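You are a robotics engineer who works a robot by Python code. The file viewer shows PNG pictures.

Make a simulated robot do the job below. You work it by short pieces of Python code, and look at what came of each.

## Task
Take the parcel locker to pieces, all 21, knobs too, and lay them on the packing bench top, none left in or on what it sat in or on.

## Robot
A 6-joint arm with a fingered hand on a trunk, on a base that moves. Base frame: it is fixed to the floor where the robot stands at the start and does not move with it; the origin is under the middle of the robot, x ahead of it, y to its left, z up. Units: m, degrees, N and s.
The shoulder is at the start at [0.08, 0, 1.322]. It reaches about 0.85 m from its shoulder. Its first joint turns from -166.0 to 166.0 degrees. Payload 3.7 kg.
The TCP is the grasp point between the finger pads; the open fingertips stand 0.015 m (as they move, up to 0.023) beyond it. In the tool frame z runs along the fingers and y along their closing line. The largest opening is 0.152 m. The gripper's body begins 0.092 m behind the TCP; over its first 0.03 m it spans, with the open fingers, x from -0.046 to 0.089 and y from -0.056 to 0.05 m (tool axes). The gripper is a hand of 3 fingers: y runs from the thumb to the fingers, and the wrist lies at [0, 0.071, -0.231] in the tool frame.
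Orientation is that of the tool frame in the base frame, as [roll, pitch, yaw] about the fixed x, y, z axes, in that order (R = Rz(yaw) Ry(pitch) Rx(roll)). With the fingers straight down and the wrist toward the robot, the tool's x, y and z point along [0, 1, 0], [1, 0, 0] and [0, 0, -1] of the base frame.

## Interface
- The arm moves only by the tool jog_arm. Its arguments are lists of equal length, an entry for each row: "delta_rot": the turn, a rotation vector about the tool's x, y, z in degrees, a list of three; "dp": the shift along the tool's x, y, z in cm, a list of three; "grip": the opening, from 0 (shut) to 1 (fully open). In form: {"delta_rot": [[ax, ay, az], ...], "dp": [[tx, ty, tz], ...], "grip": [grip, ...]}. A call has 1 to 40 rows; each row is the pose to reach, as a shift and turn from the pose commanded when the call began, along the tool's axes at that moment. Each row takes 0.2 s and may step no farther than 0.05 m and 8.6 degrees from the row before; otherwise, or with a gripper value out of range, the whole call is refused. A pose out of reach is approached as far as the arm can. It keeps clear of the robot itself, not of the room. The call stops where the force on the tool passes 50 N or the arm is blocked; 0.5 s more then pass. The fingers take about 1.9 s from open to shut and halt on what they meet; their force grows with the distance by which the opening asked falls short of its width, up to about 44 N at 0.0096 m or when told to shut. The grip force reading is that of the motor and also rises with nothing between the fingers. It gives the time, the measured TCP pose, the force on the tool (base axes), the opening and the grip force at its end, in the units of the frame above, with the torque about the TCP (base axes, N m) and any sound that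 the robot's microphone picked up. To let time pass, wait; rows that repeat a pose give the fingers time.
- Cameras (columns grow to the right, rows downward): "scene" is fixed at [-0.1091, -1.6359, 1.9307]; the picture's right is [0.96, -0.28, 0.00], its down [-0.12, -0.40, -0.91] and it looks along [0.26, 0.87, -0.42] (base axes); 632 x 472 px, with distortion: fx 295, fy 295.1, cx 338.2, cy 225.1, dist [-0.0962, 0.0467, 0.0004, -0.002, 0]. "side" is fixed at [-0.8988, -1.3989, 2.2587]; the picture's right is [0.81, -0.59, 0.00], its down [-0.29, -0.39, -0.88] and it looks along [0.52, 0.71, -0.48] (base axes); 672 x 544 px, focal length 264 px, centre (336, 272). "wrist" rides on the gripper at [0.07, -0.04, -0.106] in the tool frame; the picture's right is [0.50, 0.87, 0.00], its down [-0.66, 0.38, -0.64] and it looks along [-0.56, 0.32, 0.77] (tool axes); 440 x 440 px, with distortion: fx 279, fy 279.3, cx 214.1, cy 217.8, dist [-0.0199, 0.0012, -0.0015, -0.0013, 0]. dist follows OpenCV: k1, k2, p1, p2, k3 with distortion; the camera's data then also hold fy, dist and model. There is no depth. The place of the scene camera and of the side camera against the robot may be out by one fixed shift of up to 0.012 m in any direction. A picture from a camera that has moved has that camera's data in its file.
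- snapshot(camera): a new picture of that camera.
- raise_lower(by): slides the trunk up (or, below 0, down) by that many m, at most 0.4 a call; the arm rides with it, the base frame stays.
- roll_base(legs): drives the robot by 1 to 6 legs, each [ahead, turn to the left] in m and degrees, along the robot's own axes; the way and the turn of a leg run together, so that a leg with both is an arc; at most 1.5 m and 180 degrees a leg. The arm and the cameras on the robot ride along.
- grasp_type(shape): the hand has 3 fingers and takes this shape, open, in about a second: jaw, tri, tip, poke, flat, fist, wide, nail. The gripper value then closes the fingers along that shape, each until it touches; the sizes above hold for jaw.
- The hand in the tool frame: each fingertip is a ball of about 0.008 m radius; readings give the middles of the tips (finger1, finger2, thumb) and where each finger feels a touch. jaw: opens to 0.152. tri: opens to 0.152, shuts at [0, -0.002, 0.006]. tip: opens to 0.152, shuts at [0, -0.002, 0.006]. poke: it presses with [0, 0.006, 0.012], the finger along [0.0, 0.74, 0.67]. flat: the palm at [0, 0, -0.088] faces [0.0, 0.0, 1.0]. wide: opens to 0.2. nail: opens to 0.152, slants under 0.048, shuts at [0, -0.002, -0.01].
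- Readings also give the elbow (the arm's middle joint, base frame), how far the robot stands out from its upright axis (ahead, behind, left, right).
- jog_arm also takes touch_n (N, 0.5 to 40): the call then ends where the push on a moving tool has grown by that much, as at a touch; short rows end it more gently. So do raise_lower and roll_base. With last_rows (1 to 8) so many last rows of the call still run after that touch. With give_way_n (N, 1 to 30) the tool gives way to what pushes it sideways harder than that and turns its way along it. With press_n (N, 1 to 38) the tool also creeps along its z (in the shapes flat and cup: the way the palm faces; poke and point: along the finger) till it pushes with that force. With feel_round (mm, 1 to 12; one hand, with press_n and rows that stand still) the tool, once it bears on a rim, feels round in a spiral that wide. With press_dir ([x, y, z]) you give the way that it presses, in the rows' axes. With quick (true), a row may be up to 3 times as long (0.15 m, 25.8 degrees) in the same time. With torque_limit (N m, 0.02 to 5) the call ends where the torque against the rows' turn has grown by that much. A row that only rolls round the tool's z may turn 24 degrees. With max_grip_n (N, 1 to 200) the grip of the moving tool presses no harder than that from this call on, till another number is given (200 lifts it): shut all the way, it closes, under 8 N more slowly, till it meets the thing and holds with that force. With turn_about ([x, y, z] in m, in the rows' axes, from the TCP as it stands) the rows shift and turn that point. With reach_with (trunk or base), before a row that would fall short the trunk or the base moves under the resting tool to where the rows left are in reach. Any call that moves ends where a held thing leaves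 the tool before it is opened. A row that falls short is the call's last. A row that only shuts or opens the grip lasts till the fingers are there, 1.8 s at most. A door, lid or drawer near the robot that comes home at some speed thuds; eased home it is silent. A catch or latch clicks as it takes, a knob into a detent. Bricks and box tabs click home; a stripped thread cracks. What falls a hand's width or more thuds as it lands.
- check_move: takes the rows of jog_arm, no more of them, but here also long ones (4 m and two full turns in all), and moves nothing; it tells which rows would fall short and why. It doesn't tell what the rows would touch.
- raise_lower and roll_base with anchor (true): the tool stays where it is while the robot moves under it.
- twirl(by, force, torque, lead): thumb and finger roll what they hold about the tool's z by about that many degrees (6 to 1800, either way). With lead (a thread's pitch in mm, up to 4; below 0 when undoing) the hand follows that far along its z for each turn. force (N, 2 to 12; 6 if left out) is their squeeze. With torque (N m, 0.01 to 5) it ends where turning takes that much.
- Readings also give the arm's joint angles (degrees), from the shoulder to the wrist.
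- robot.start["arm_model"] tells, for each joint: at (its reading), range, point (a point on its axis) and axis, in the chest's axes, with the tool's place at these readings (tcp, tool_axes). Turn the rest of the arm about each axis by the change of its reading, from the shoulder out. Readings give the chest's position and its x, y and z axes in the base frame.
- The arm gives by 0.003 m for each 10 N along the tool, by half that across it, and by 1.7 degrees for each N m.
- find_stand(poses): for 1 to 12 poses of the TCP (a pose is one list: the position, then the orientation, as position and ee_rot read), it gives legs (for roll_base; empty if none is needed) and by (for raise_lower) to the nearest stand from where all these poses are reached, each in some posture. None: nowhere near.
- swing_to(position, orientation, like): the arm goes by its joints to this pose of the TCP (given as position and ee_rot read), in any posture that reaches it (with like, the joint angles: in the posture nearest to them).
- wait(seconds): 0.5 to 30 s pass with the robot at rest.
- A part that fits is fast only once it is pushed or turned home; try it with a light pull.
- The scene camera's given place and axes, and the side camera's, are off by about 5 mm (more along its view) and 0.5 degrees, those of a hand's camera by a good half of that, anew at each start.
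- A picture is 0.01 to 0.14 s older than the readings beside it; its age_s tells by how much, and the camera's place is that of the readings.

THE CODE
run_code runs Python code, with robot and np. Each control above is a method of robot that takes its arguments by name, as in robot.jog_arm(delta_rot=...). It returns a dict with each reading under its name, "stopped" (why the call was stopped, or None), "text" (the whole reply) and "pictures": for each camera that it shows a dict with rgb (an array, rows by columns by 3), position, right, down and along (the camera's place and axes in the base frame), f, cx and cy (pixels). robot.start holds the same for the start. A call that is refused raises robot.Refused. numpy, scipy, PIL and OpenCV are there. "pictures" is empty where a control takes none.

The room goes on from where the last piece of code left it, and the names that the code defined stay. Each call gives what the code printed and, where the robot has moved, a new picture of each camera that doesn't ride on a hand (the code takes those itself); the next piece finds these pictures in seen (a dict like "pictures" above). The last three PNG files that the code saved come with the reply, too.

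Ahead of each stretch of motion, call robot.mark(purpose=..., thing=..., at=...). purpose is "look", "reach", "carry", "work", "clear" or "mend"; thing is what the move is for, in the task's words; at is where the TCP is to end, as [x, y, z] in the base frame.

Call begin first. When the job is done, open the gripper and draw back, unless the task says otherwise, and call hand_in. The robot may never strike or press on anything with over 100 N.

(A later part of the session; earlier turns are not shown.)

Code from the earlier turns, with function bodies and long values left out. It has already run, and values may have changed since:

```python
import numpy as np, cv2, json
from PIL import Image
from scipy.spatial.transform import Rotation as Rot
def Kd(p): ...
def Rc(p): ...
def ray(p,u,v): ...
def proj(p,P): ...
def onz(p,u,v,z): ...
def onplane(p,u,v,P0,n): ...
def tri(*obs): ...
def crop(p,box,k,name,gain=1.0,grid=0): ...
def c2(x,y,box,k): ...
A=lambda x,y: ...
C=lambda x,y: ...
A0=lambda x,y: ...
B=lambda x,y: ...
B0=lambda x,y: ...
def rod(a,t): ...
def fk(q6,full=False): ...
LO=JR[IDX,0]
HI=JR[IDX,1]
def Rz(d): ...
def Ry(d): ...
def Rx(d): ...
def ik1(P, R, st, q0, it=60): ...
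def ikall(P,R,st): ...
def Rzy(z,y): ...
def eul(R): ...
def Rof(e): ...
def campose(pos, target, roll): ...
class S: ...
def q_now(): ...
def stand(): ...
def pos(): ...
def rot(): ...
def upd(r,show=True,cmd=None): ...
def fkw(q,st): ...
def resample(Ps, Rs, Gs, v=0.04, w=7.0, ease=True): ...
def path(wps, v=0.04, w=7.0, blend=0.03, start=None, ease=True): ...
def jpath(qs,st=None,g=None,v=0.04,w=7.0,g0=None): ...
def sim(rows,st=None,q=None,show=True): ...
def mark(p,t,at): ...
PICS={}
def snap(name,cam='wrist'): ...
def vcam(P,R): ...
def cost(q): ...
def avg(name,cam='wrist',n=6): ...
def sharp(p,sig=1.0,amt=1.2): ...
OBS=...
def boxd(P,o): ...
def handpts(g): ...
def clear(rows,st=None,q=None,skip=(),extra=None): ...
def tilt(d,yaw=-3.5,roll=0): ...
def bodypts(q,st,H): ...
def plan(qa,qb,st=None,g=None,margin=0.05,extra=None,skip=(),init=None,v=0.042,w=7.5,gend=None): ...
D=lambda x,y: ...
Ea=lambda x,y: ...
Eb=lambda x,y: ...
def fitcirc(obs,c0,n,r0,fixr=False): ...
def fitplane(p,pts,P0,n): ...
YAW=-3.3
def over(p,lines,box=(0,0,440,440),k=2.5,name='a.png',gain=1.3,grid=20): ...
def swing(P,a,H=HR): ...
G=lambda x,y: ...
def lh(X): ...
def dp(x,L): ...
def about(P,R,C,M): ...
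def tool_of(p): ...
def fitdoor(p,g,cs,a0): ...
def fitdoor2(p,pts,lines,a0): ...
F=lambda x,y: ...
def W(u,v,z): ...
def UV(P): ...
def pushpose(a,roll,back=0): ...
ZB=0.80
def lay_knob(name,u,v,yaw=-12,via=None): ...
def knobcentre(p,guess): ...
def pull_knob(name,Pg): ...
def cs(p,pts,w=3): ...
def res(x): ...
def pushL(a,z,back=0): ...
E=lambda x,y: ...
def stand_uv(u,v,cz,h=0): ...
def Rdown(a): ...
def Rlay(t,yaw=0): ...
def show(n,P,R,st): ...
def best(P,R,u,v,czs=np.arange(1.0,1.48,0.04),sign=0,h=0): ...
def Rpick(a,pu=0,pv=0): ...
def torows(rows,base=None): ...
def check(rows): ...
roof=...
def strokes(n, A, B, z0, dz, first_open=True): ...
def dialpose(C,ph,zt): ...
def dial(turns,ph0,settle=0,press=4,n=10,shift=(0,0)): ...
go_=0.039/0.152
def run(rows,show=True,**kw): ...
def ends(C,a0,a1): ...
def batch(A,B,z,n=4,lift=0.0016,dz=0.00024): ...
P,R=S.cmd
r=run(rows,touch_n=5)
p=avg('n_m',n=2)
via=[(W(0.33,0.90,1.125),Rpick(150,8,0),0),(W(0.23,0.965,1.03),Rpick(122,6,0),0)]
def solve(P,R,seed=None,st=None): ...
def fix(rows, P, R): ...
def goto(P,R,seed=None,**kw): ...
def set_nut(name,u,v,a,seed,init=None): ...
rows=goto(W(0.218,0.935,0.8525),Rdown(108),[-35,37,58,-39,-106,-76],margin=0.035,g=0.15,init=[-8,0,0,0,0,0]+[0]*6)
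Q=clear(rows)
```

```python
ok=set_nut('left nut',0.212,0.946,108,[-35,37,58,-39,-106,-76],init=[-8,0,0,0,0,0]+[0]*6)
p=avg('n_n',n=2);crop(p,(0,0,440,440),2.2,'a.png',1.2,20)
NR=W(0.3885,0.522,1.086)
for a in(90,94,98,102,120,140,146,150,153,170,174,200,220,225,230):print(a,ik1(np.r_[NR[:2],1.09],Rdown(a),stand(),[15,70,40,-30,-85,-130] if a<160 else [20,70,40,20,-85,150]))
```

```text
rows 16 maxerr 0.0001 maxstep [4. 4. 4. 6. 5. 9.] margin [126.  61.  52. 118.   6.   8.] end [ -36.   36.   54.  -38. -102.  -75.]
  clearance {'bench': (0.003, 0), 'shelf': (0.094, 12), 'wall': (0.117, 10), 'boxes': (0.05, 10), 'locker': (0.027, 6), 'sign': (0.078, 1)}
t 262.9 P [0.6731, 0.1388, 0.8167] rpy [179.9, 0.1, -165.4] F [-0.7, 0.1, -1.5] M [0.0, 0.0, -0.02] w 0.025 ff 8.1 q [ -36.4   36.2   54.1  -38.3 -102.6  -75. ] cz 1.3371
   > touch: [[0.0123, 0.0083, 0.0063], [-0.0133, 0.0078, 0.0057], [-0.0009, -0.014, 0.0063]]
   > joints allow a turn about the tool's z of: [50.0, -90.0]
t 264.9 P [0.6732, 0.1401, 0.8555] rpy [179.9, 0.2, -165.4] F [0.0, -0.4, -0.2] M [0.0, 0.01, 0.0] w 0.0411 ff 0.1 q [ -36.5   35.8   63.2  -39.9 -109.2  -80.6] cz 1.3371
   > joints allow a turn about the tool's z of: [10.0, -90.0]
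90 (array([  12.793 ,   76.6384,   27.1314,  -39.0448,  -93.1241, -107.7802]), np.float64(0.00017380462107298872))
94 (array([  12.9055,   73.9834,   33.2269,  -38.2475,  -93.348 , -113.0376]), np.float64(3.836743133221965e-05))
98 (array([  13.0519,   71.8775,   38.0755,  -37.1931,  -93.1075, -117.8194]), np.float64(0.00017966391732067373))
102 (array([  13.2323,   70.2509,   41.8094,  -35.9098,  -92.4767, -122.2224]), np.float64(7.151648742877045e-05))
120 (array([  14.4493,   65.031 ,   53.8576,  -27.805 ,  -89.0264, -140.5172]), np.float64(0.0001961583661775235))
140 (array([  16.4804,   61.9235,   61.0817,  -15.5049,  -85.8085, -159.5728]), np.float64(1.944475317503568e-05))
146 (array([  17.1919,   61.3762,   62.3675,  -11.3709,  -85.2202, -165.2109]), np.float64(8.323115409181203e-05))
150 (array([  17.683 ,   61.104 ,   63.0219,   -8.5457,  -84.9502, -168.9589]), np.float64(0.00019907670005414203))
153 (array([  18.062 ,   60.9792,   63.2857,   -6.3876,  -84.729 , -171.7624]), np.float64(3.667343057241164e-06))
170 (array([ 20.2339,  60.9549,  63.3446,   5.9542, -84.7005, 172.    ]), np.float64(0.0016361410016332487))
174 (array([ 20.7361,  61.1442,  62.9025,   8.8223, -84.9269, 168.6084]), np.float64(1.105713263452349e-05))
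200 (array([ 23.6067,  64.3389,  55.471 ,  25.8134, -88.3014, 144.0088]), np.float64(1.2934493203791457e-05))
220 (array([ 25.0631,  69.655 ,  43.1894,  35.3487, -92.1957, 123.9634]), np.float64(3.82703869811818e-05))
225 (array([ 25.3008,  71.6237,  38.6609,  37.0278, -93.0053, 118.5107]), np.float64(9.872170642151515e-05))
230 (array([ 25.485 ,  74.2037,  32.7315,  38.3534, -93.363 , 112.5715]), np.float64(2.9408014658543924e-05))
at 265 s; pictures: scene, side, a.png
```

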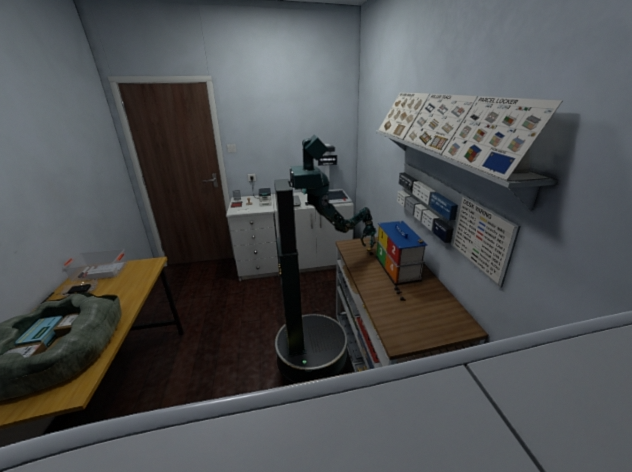

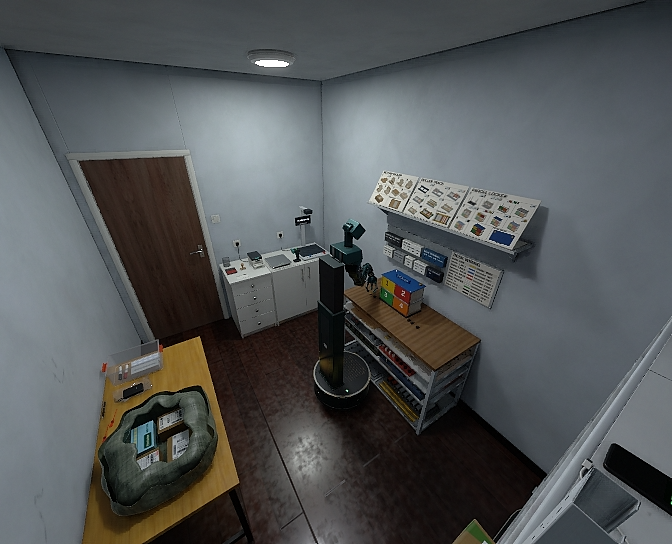

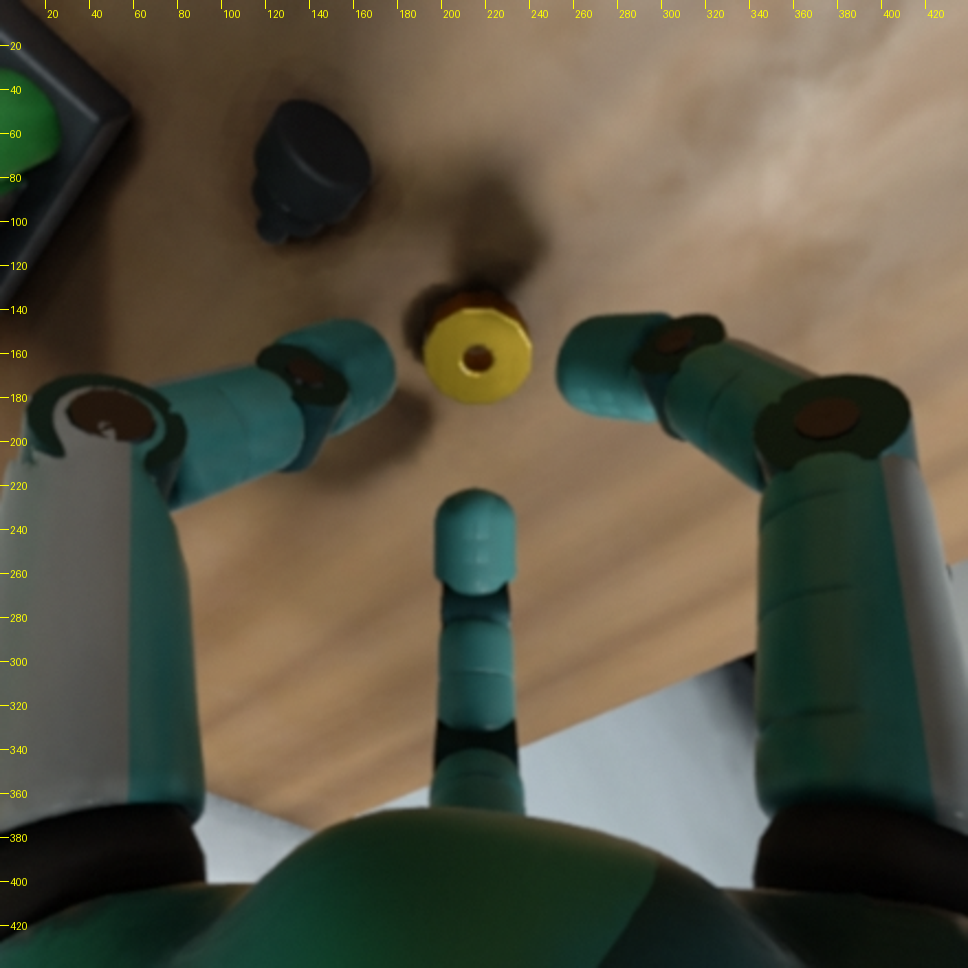

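```python
mark('reach','right nut',np.r_[NR[:2],1.089])
rows=goto(np.r_[NR[:2],1.122],Rdown(100),[13,72,40,-37,-93,-120],margin=0.04,g=0.25,init=[-15,10,10,0,0,0]+[-10,0,0,0,0,0])
Q=clear(rows);print(np.array([UV(r[0]) for r in rows]))
ok=check(rows)
```

```text
rows 19 maxerr 0.0001 maxstep [4. 4. 4. 2. 3. 4.] margin [127.  50.  38. 112.   4.  50.] end [  13.   74.   40.  -37.  -95. -122.]
  clearance {'bench': (0.061, 0), 'shelf': (0.082, 12), 'wall': (0.106, 9), 'boxes': (0.039, 9), 'locker': (0.017, 0), 'sign': (0.036, 0)}
[[0.2246 0.9542 0.8769]
 [0.2443 0.9661 0.9107]
 [0.2627 0.9748 0.9462]
 [0.2803 0.9788 0.9828]
 [0.2974 0.9764 1.0198]
 [0.314  0.9661 1.0556]
 [0.3298 0.9471 1.088 ]
 [0.3445 0.9207 1.1152]
 [0.3577 0.8886 1.1366]
 [0.369  0.8527 1.1522]
 [0.3785 0.8145 1.1627]
 [0.3863 0.7749 1.1685]
 [0.3923 0.7346 1.1701]
 [0.3966 0.6941 1.168 ]
 [0.399  0.6538 1.1622]
 [0.3992 0.614  1.1532]
 [0.3969 0.575  1.1415]
 [0.3916 0.5369 1.1278]
 [0.3885 0.522  1.122 ]]
at 265 s; pictures: scene, side
```

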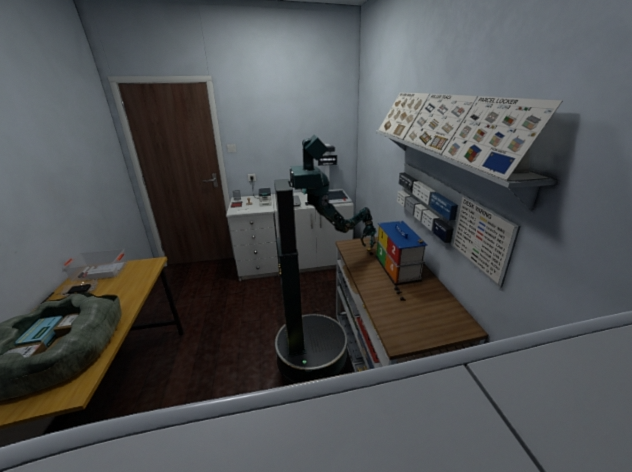

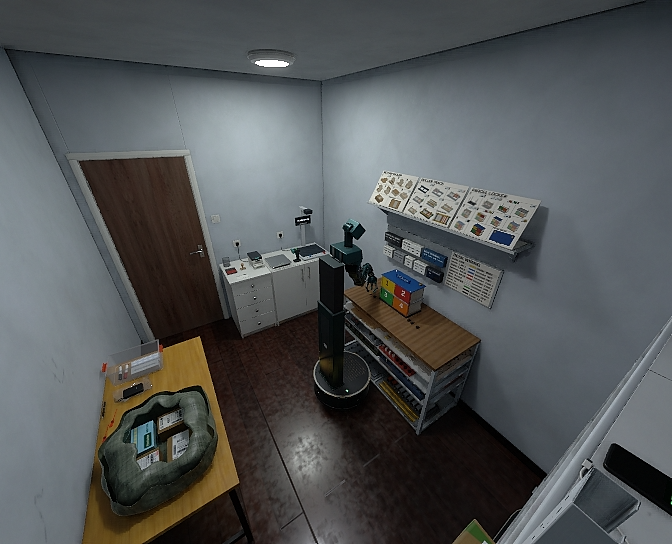

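```python
if ok:
    run(rows);p=avg('r_a',n=2);crop(sharp(p),(130,90,310,270),6,'a.png',1.3,10);print(proj(p,NR),S.cmd[0]-pos())
    over(p,[roof,[W(0.317,0.589,1.108),W(0.332,0.589,1.108),W(0.332,0.752,1.108),W(0.317,0.752,1.108),W(0.317,0.589,1.108)]],name='b.png')
```

```text
t 269.2 P [0.8253, -0.2952, 1.1208] rpy [179.9, 0.1, -173.1] F [-0.5, -0.4, 0.4] M [-0.03, 0.01, 0.0] w 0.0416 ff 0.0 q [  13.1   73.7   41.1  -36.6  -95.7 -122.4] cz 1.3371
   > joints allow a turn about the tool's z of: [10.0, -50.0]
[[218.8994 165.8617]] [-0.0014  0.002   0.0012]
at 269 s; pictures: scene, side, a.png, b.png
```

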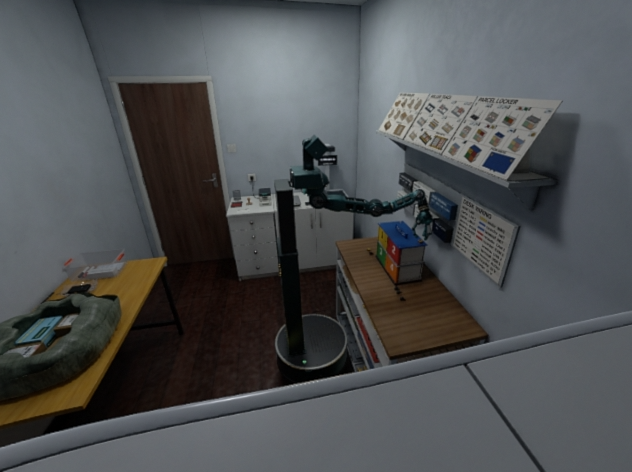

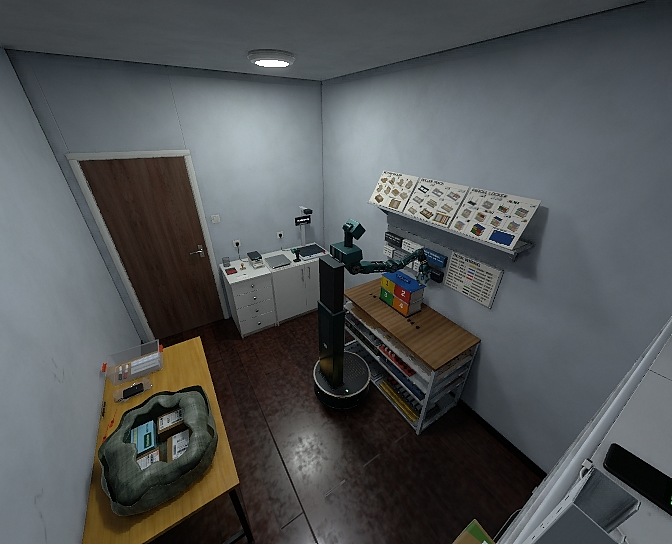

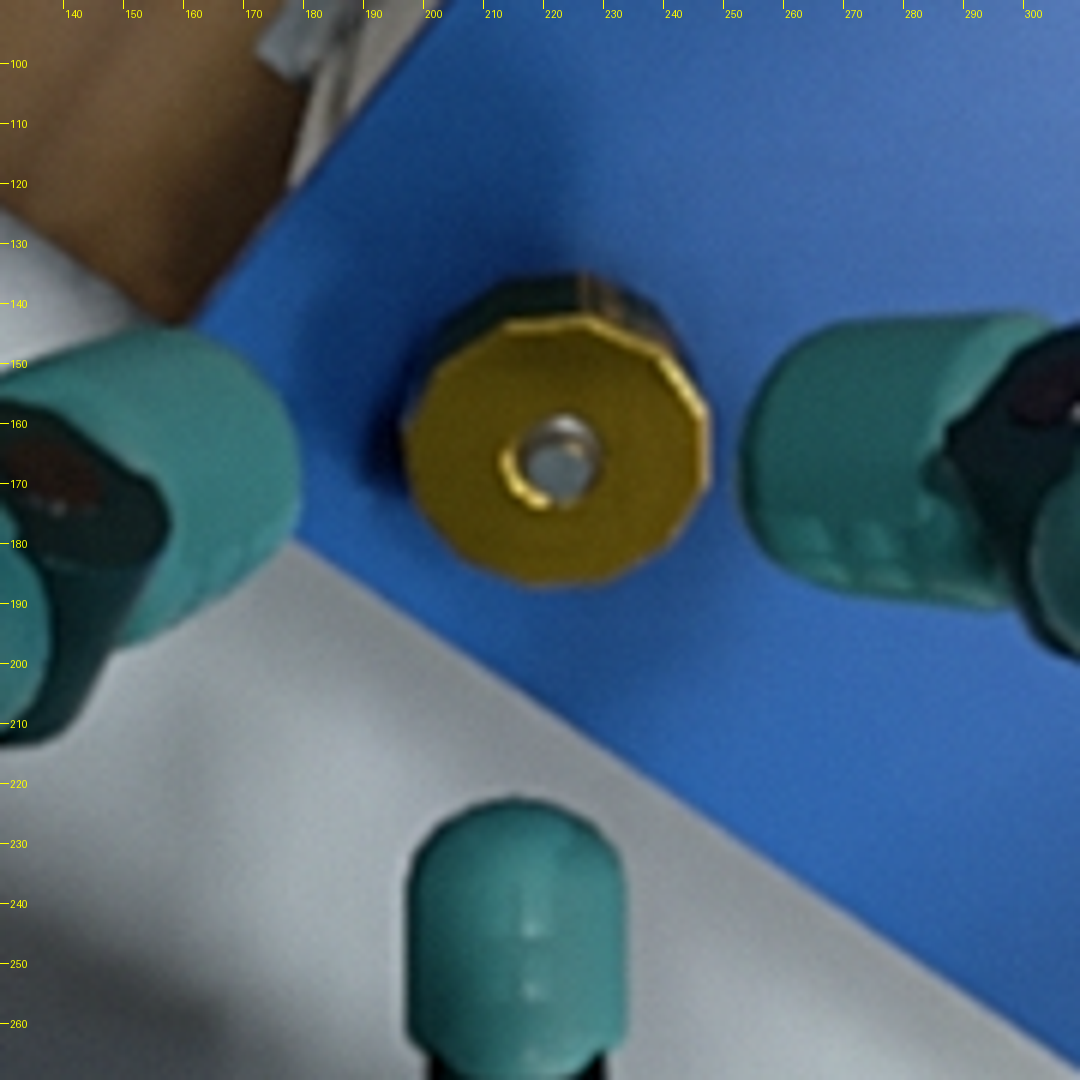

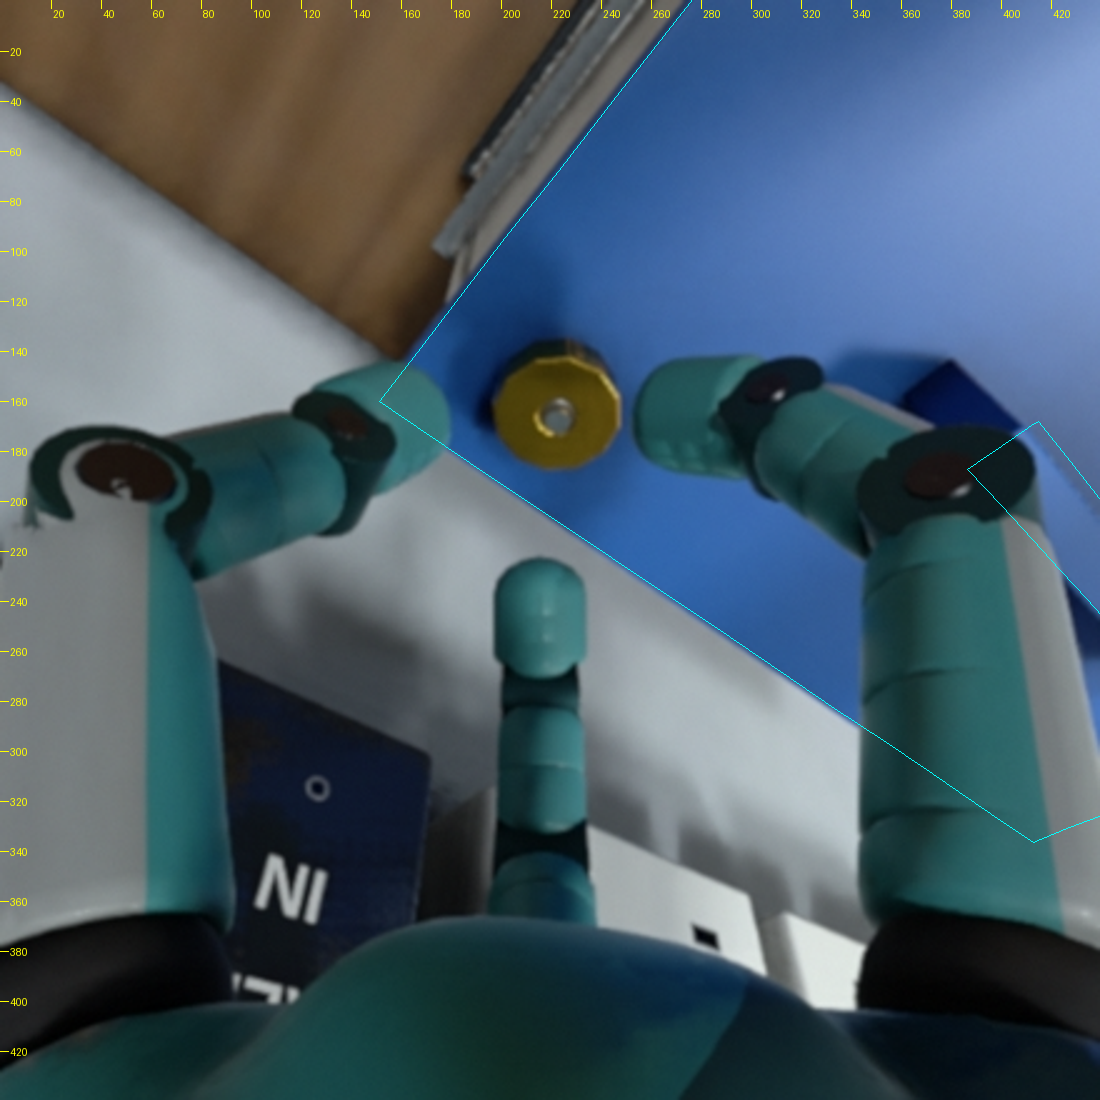

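```python
CR=onz(PICS['r_a'],221.2,165.3,1.086)[:2];print(CR,UV(np.r_[CR,0]))
off=np.array([-0.0012,0.0010])
AR,BR=ends(CR+off,97,150);zn=1.0897
rows=path([(np.r_[AR[1],1.105],Rdown(98),0.042/0.152),(np.r_[AR[1],zn],Rdown(97),0.042/0.152)],v=0.012)
rows+=[(rows[-1][0],rows[-1][1],0)]*3
sim(rows)
r=run(rows,max_grip_n=18);print(r['fingertips'],S.cmd[0]-pos())
if not r['stopped'] and np.linalg.norm(r['mean force'])<4:
    mark('work','right nut',np.r_[BR[1],zn])
    rs,zn=strokes(1,AR,BR,zn,0.00018,first_open=False)
    r=run(rs[1:],torque_limit=0.5);print(r['fingertips'],S.cmd[0]-pos())
p=avg('r_b',n=2);crop(sharp(p),(130,110,310,290),6,'a.png',1.0,10)
```

```text
[ 0.8228 -0.2924] [0.3874 0.5228 0.    ]
rows 7 maxerr 0.0001 maxstep [0. 1. 1. 0. 1. 2.] margin [151.  51.  38. 126.  20.  51.] end [  13.   71.   40.  -38.  -94. -117.]
t 271.9 P [0.8218, -0.2926, 1.0897] rpy [179.9, 0.2, -176.4] F [2.4, -0.2, 0.1] M [0.02, -0.06, 0.01] w 0.0259 ff 13.5 q [  12.7   70.4   41.4  -37.6  -95.3 -117.8] cz 1.3371
   > mean force: [0.32, -0.09, -0.08]
   > touch: [[0.0123, 0.0064, 0.0049], [-0.0122, 0.0084, 0.0062], [0.0014, -0.0147, 0.0063]]
   > joints allow a turn about the tool's z of: [10.0, -50.0]
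[[0.0171, 0.0098, 0.0054], [-0.017, 0.0093, 0.0063], [0.0002, -0.0211, 0.0063]] [-0.0002  0.0022  0.    ]
t 273.1 P [0.8215, -0.2928, 1.0897] rpy [-179.8, 0.0, -123.2] F [2.4, 0.7, -0.9] M [0.02, -0.02, -0.03] w 0.0259 ff 18.0 q [  17.3   59.8   65.8   -8.8  -86.2 -169.1] cz 1.3367
   > touch: [[0.0126, 0.0071, 0.0057], [-0.0121, 0.0079, 0.0057], [0.0002, -0.0153, 0.0045]]
   > joints allow a turn about the tool's z of: [60.0, 0.0]
[[0.0171, 0.0098, 0.0054], [-0.017, 0.0093, 0.0063], [-0.0001, -0.0203, 0.0046]] [-0.0007  0.002   0.0002]
at 273 s; pictures: scene, side, a.png
```

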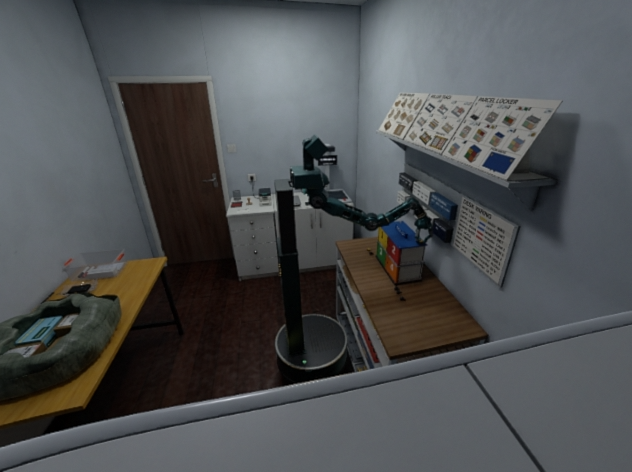

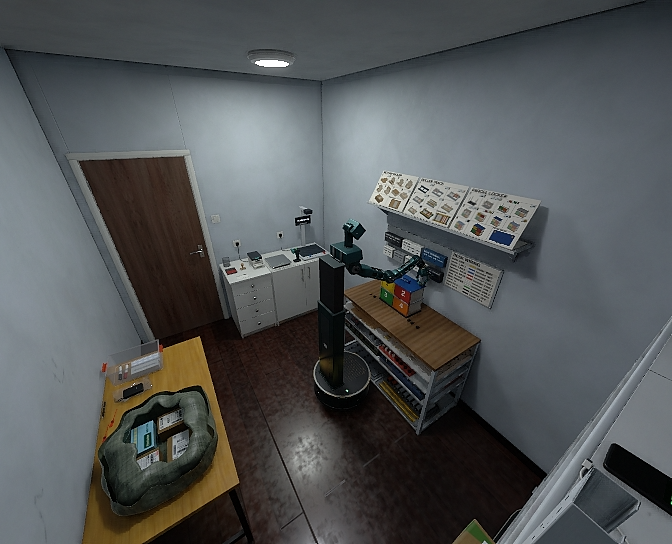

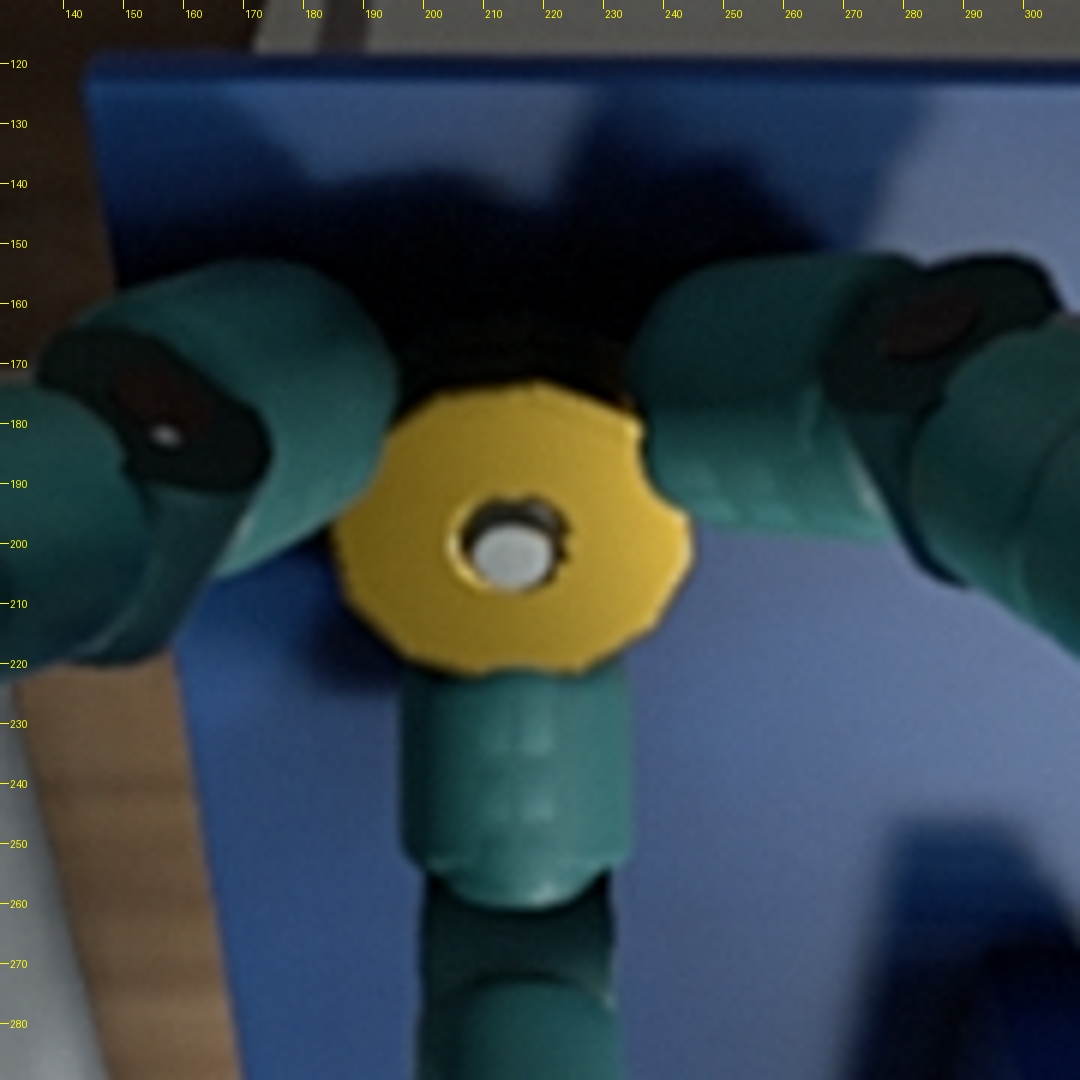

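```python
import inspect
print(pos(), zn, go_, S.grip)
print(S.r['text'])
```

```text
[ 0.8215 -0.2928  1.0897] 1.08988 0.2565789473684211 0
time: 273.1
position: [0.8215, -0.2928, 1.0897]
ee_rot: [-179.8, 0.0, -123.2]
force: [2.4, 0.7, -0.9]
moment: [0.02, -0.02, -0.03]
width: 0.0259
finger_force: 18.0
shape: tip
fingertips: [[0.0171, 0.0098, 0.0054], [-0.017, 0.0093, 0.0063], [-0.0001, -0.0203, 0.0046]]
touch: [[0.0126, 0.0071, 0.0057], [-0.0121, 0.0079, 0.0057], [0.0002, -0.0153, 0.0045]]
joint angles: [17.3, 59.8, 0.0, 65.8, -8.8, -86.2, -169.1]
elbow: [0.541, -0.1722, 1.1938]
joints allow a turn about the tool's z of: [60.0, 0.0]
trunk travel left (down, up): [-0.698, 0.142]
robot x, y, heading: [0.1659, -0.0626, -2.3]
stands out: [0.725, 0.268, 0.304, 0.309]
chest position: [0.1681, -0.0652, 1.3367]
chest axes: [[0.9992, -0.041, -0.0007], [0.041, 0.9992, 0.0], [0.0007, 0.0, 1.0]]
at 273 s; pictures: none, as the robot has not moved
```

```python
print(AR,BR)
mark('work','right brass nut',[0.8215,-0.2928,1.095])
rs,zn=strokes(4,AR,BR,zn,0.00018)
r=run(rs,max_grip_n=11)
print(r['fingertips'],r['touch'])
p=snap('rn1','wrist')
Image.fromarray(p['rgb']).resize((880,880)).save('w.png')
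```

```text
(97, array([ 0.8216, -0.2904])) (150, array([ 0.8208, -0.2908]))
t 287.9 P [0.8216, -0.2941, 1.0905] rpy [-179.8, -0.1, -123.4] F [-0.7, -0.9, -1.5] M [-0.03, 0.0, 0.0] w 0.0238 ff 11.1 q [  17.2   60.    65.6   -8.9  -86.3 -169. ] cz 1.3371
   > touch: [[0.0113, 0.0065, 0.0066], [-0.0119, 0.007, 0.0058], [-0.0009, -0.0148, 0.0065]]
   > joints allow a turn about the tool's z of: [60.0, 0.0]
[[0.0165, 0.0102, 0.006], [-0.017, 0.0093, 0.0063], [0.0004, -0.0202, 0.0059]] [[0.0113, 0.0065, 0.0066], [-0.0119, 0.007, 0.0058], [-0.0009, -0.0148, 0.0065]]
at 288 s; pictures: scene, side, w.png
```

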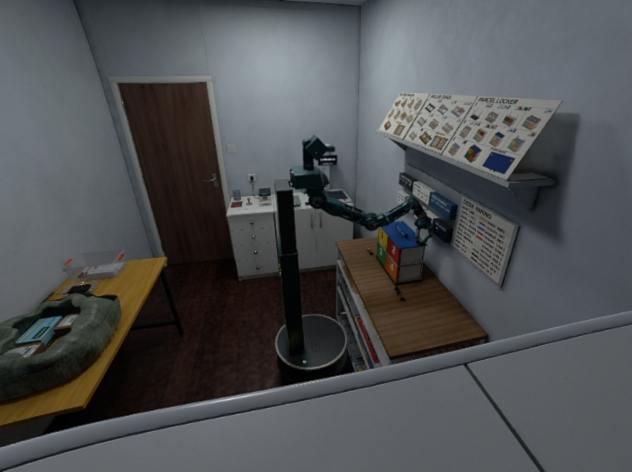

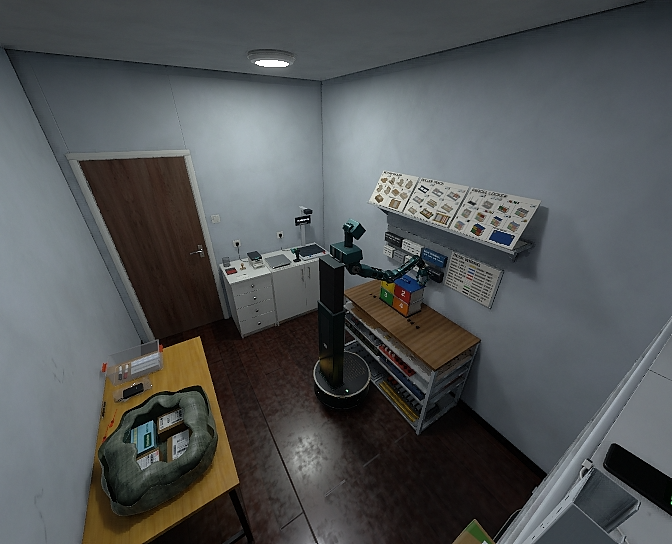

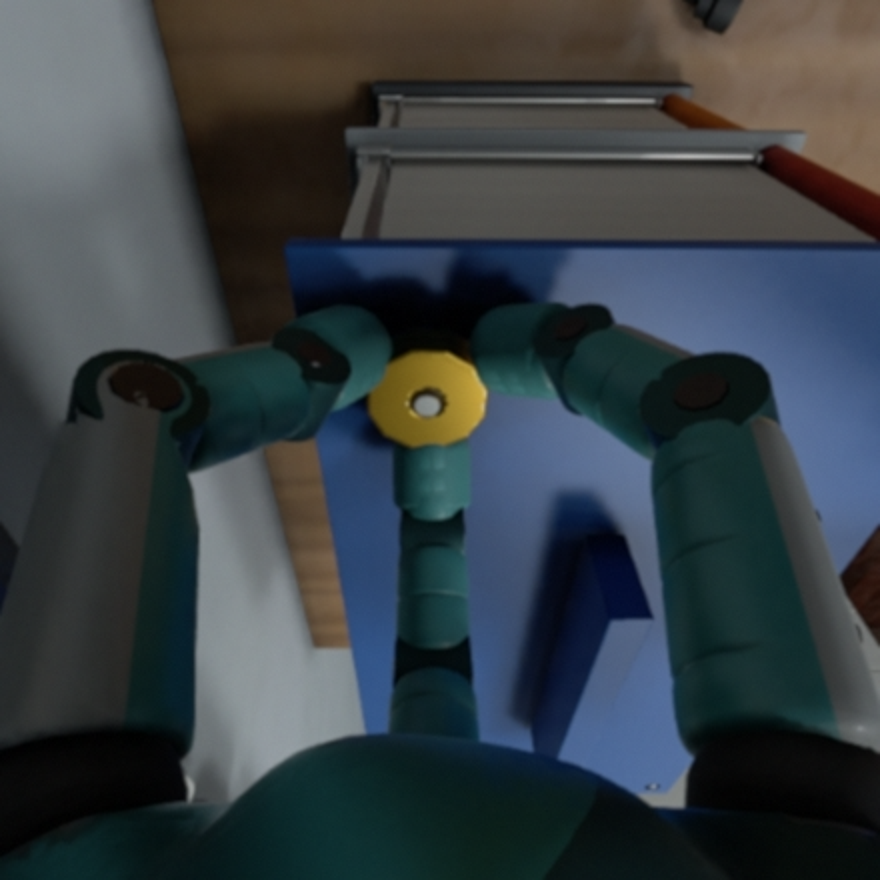

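```python
nst=5
for i in range(4):
    rs,zn=strokes(4,AR,BR,zn,0.00018)
    r=run(rs,show=False);nst+=4
    print(nst,r['time'],r['force'],r['width'],r['position'],r['stopped'],[l for l in r['text'].split('\n') if 'heard' in l],np.round(r['touch'],4)[:,2])
    if r['stopped'] or r['width']<0.021:break
p=snap('rn2','wrist')
Image.fromarray(p['rgb']).resize((880,880)).save('w.png')
```

```text
9 302.6 [-2.5, -0.4, -0.6] 0.0264 [0.8209, -0.2922, 1.0928] None [] [0.0059 0.005  0.0059]
13 316.9 [-2.8, -1.1, 0.1] 0.0253 [0.8199, -0.2914, 1.092] None [] [0.006  0.005  0.0061]
17 330.9 [-2.0, -0.9, 0.0] 0.0254 [0.8203, -0.2918, 1.0919] None [] [0.0062 0.0055 0.0057]
21 346.2 [-1.0, -2.7, 1.2] 0.0253 [0.8215, -0.2932, 1.0928] None [] [0.0059 0.0064 0.0058]
at 346 s; pictures: scene, side, w.png
```

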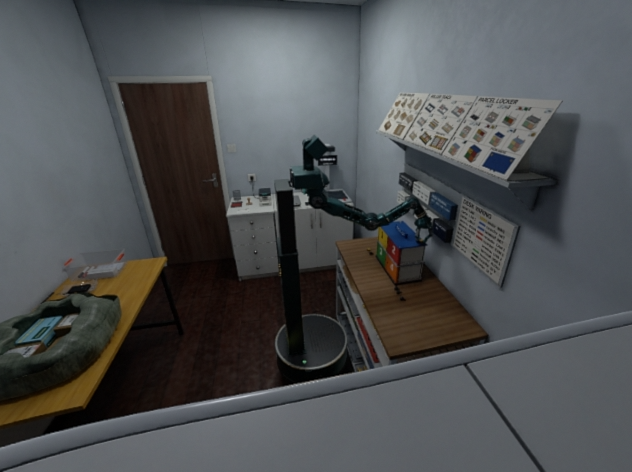

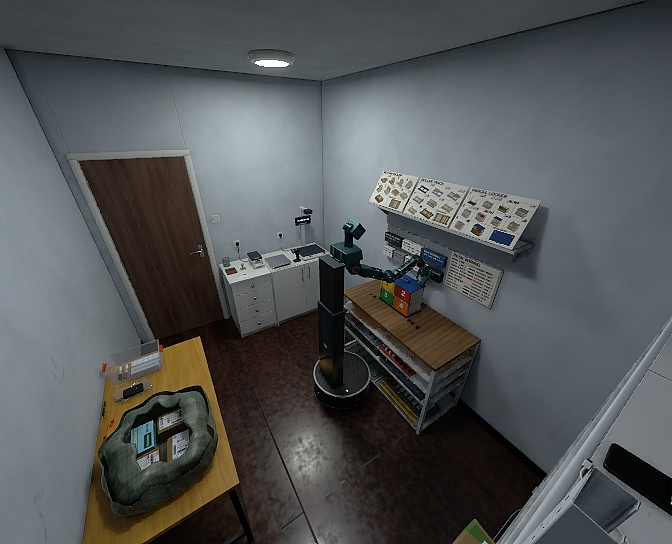

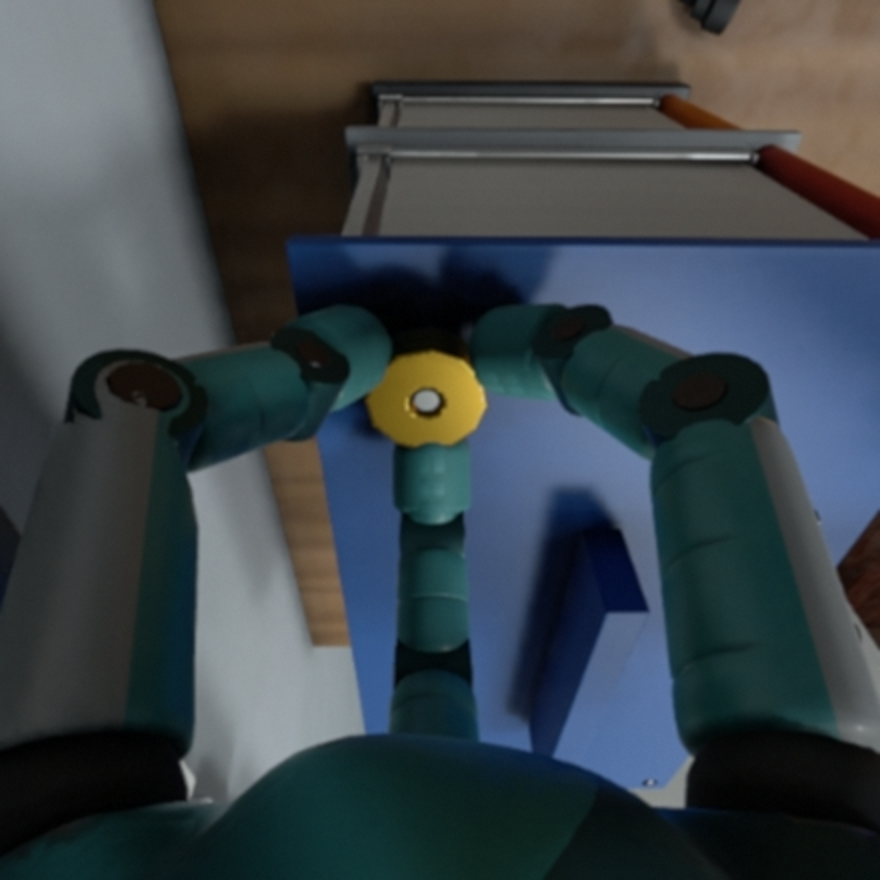

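```python
rs,zn=strokes(4,AR,BR,zn,0.00018)
r=run(rs,show=False);nst+=4
print(nst,r['time'],r['force'],r['width'],r['position'],r['stopped'])
r,zn=batch(AR,BR,zn,dz=0.00018);nst+=4
print(r['text'])
p=snap('rn3','wrist')
Image.fromarray(p['rgb']).resize((880,880)).save('w.png')
```

```text
25 360.7 [-1.0, 1.2, -0.3] 0.0239 [0.8213, -0.2913, 1.0933] None
t 375.4 F [-1.0, 0.7, -4.4] w 0.0229 z 1.0956 err [-0.0008  0.0007  0.0009] None []
time: 375.4
position: [0.8216, -0.2915, 1.0956]
ee_rot: [-179.9, -0.3, -123.1]
force: [-1.0, 0.7, -4.4]
moment: [0.04, 0.01, -0.02]
width: 0.0229
finger_force: 12.0
shape: tip
fingertips: [[0.017, 0.0099, 0.0064], [-0.016, 0.0105, 0.0056], [0.0001, -0.0206, 0.0065]]
touch: [[0.0123, 0.0057, 0.0057], [-0.0136, 0.005, 0.0068], [0.0006, -0.0163, 0.0057]]
joint angles: [17.2, 60.5, 0.0, 65.7, -8.8, -87.0, -169.2]
elbow: [0.5416, -0.1739, 1.1993]
joints allow a turn about the tool's z of: [60.0, 0.0]
trunk travel left (down, up): [-0.698, 0.142]
robot x, y, heading: [0.1658, -0.0626, -2.3]
stands out: [0.724, 0.268, 0.304, 0.309]
chest position: [0.1679, -0.0653, 1.3371]
chest axes: [[0.9991, -0.0413, -0.0003], [0.0413, 0.9991, 0.0001], [0.0003, -0.0001, 1.0]]
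at 375 s; pictures: scene, side, w.png
```

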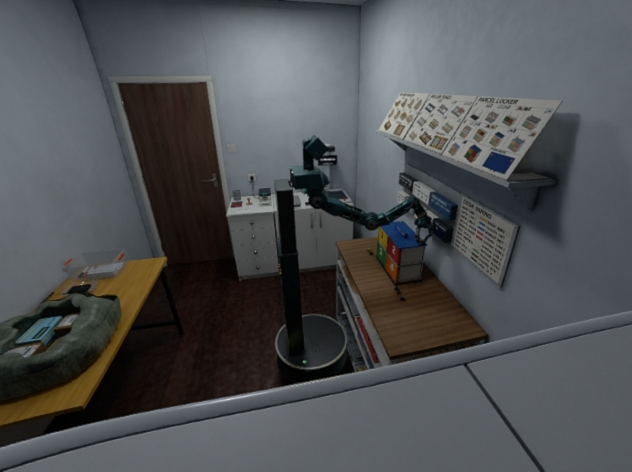

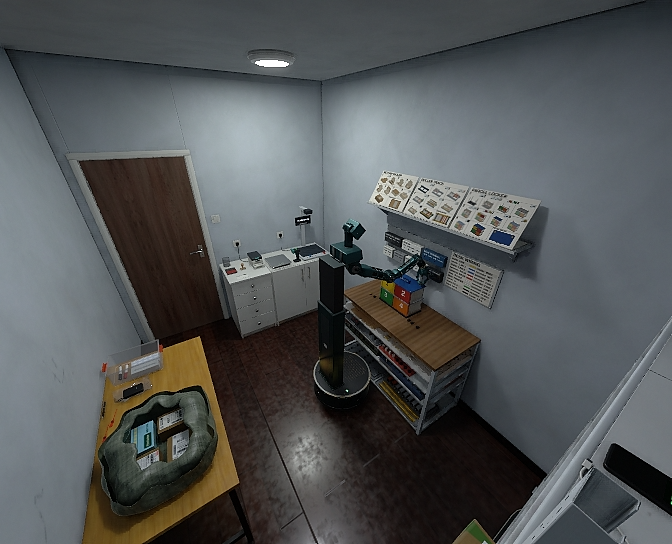

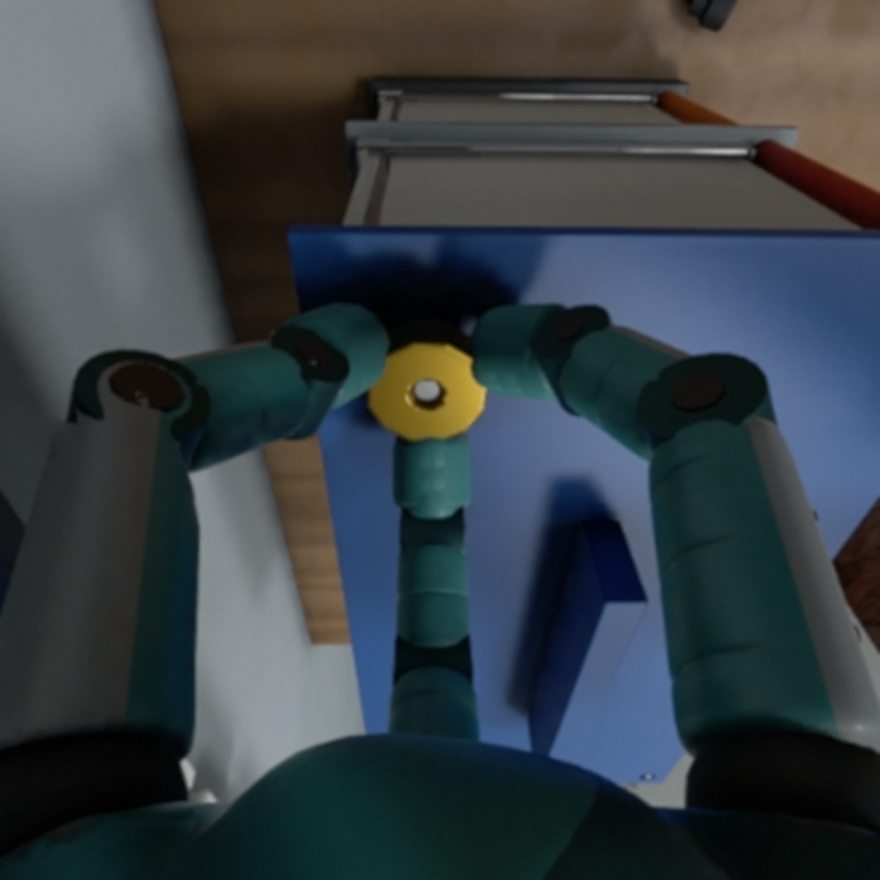

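```python
zn-=0.0006
r,zn=batch(AR,BR,zn,dz=0.00018);nst+=4
print(r['fingertips'],r['touch'])
p=snap('rn4','wrist')
Image.fromarray(p['rgb']).resize((880,880)).save('w.png')
```

```text
t 389.0 F [1.3, -1.3, -0.4] w 0.0254 z 1.0952 err [-0.0008  0.0011  0.0014] None []
[[0.0158, 0.0099, 0.0061], [-0.0181, 0.0098, 0.0052], [0.0001, -0.0206, 0.0065]] [[0.0111, 0.0071, 0.006], [-0.0118, 0.0079, 0.0047], [-0.0013, -0.0145, 0.0064]]
at 389 s; pictures: scene, side, w.png
```

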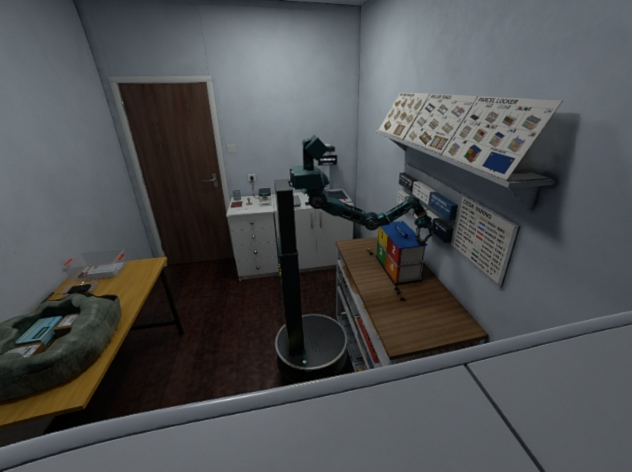

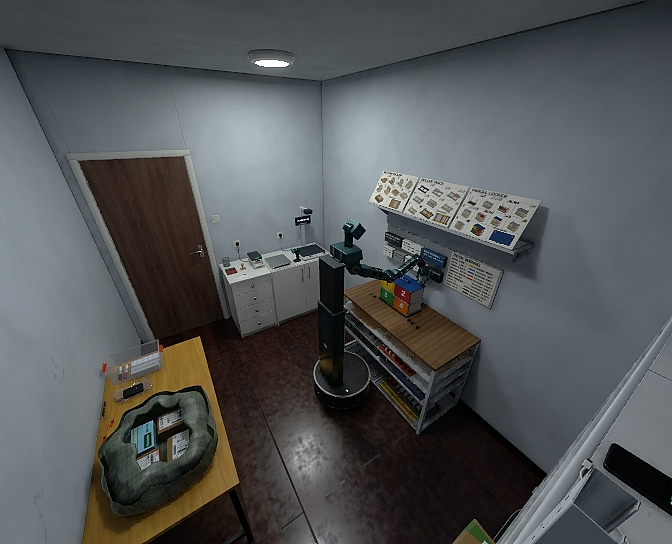

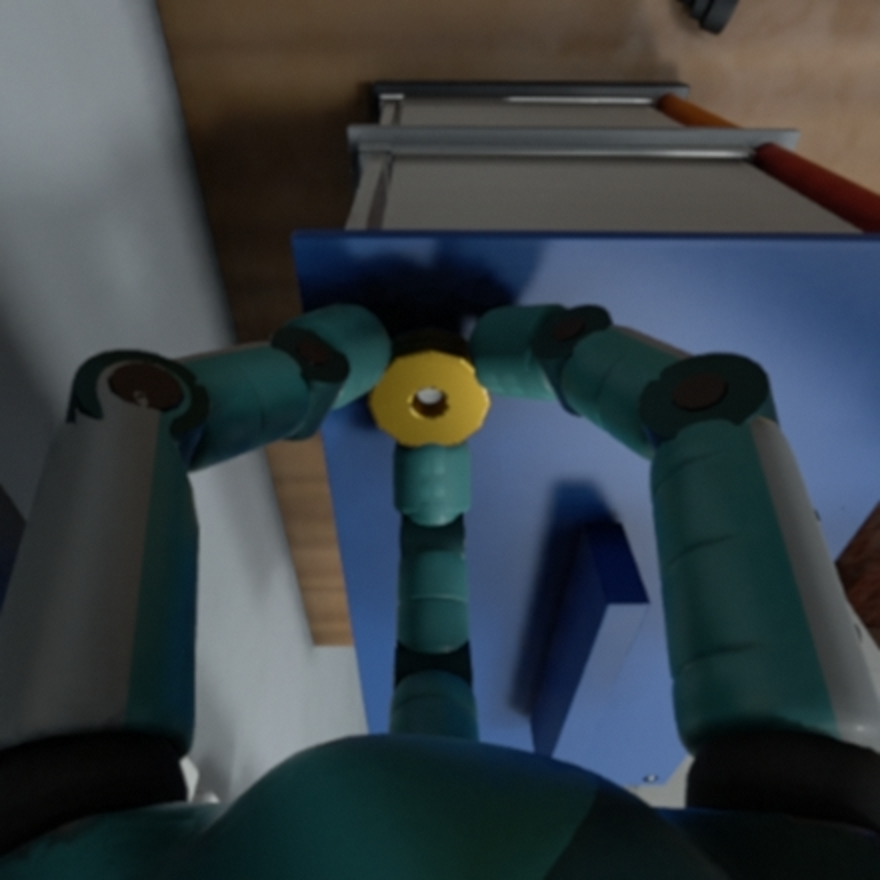

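```python
P0,R0=S.cmd
mark('carry','right brass nut',W(0.215,0.24,0.8175))
rows=[(P0+[0,0,d],R0,0) for d in(0.003,0.007,0.012,0.017,0.021)]
r=run(rows,touch_n=5)
p=snap('rn5','wrist')
Image.fromarray(p['rgb']).resize((880,880)).save('w.png')
for a in (150,120,90,60,180):
    print(a,[np.round(q) for q in ikall(W(0.215,0.24,0.85),Rdown(a),stand())] if 'ikall' in globals() else None)
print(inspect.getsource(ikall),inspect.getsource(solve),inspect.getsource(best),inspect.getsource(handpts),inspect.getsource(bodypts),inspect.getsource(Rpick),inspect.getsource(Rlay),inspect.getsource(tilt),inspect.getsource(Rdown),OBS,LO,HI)
```

```text
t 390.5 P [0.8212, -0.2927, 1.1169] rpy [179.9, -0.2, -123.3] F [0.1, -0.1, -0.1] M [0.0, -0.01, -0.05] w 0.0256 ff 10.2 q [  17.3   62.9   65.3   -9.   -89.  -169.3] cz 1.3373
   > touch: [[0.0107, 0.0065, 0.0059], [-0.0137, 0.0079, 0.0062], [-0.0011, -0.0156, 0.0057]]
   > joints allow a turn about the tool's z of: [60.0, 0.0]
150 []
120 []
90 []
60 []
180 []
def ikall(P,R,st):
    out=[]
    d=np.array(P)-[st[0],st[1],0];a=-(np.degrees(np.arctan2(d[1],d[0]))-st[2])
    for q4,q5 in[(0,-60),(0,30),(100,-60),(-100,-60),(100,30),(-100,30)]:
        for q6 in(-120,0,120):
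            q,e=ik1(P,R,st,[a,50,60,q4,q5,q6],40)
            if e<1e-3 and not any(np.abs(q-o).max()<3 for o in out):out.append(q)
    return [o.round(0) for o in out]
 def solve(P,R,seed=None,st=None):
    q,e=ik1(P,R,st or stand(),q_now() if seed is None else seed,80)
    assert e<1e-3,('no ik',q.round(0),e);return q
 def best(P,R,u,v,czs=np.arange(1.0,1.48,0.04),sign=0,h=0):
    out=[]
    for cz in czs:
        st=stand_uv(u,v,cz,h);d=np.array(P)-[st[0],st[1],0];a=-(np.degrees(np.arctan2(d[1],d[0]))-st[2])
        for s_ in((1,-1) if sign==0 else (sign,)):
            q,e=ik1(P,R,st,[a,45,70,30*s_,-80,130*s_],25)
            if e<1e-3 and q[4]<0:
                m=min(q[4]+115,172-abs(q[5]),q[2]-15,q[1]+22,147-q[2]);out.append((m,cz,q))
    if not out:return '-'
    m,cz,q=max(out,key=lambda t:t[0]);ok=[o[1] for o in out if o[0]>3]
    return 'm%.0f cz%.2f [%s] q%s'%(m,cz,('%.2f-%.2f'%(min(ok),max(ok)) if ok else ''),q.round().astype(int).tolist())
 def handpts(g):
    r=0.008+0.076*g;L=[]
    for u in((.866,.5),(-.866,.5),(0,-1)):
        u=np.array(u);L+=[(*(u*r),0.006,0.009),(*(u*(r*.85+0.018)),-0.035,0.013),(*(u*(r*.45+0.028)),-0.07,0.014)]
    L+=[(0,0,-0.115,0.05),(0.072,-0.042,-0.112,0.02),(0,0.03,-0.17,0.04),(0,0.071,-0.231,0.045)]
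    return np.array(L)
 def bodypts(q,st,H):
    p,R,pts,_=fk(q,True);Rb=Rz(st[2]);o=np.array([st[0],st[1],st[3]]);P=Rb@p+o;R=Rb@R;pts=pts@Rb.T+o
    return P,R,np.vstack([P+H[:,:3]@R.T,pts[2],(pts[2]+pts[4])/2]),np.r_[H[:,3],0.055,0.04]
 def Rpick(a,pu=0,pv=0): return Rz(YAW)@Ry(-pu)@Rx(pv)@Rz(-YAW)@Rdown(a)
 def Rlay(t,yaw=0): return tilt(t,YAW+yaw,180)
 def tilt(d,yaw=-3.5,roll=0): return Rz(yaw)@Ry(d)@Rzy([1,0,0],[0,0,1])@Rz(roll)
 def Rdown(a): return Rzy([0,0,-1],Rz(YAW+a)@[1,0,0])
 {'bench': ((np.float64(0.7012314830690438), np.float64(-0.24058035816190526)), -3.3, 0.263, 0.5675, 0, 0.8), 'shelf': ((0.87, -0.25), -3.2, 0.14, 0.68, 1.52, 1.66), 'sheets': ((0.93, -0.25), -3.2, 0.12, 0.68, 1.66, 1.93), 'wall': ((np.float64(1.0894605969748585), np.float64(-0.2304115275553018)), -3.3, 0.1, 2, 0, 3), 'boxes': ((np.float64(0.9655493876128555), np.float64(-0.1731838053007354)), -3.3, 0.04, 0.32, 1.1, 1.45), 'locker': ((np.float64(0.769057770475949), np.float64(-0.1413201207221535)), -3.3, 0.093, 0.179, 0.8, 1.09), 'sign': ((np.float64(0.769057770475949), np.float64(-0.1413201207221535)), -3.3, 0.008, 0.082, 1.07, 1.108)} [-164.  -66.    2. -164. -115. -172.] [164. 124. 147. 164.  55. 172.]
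at 391 s; pictures: scene, side, w.png
```

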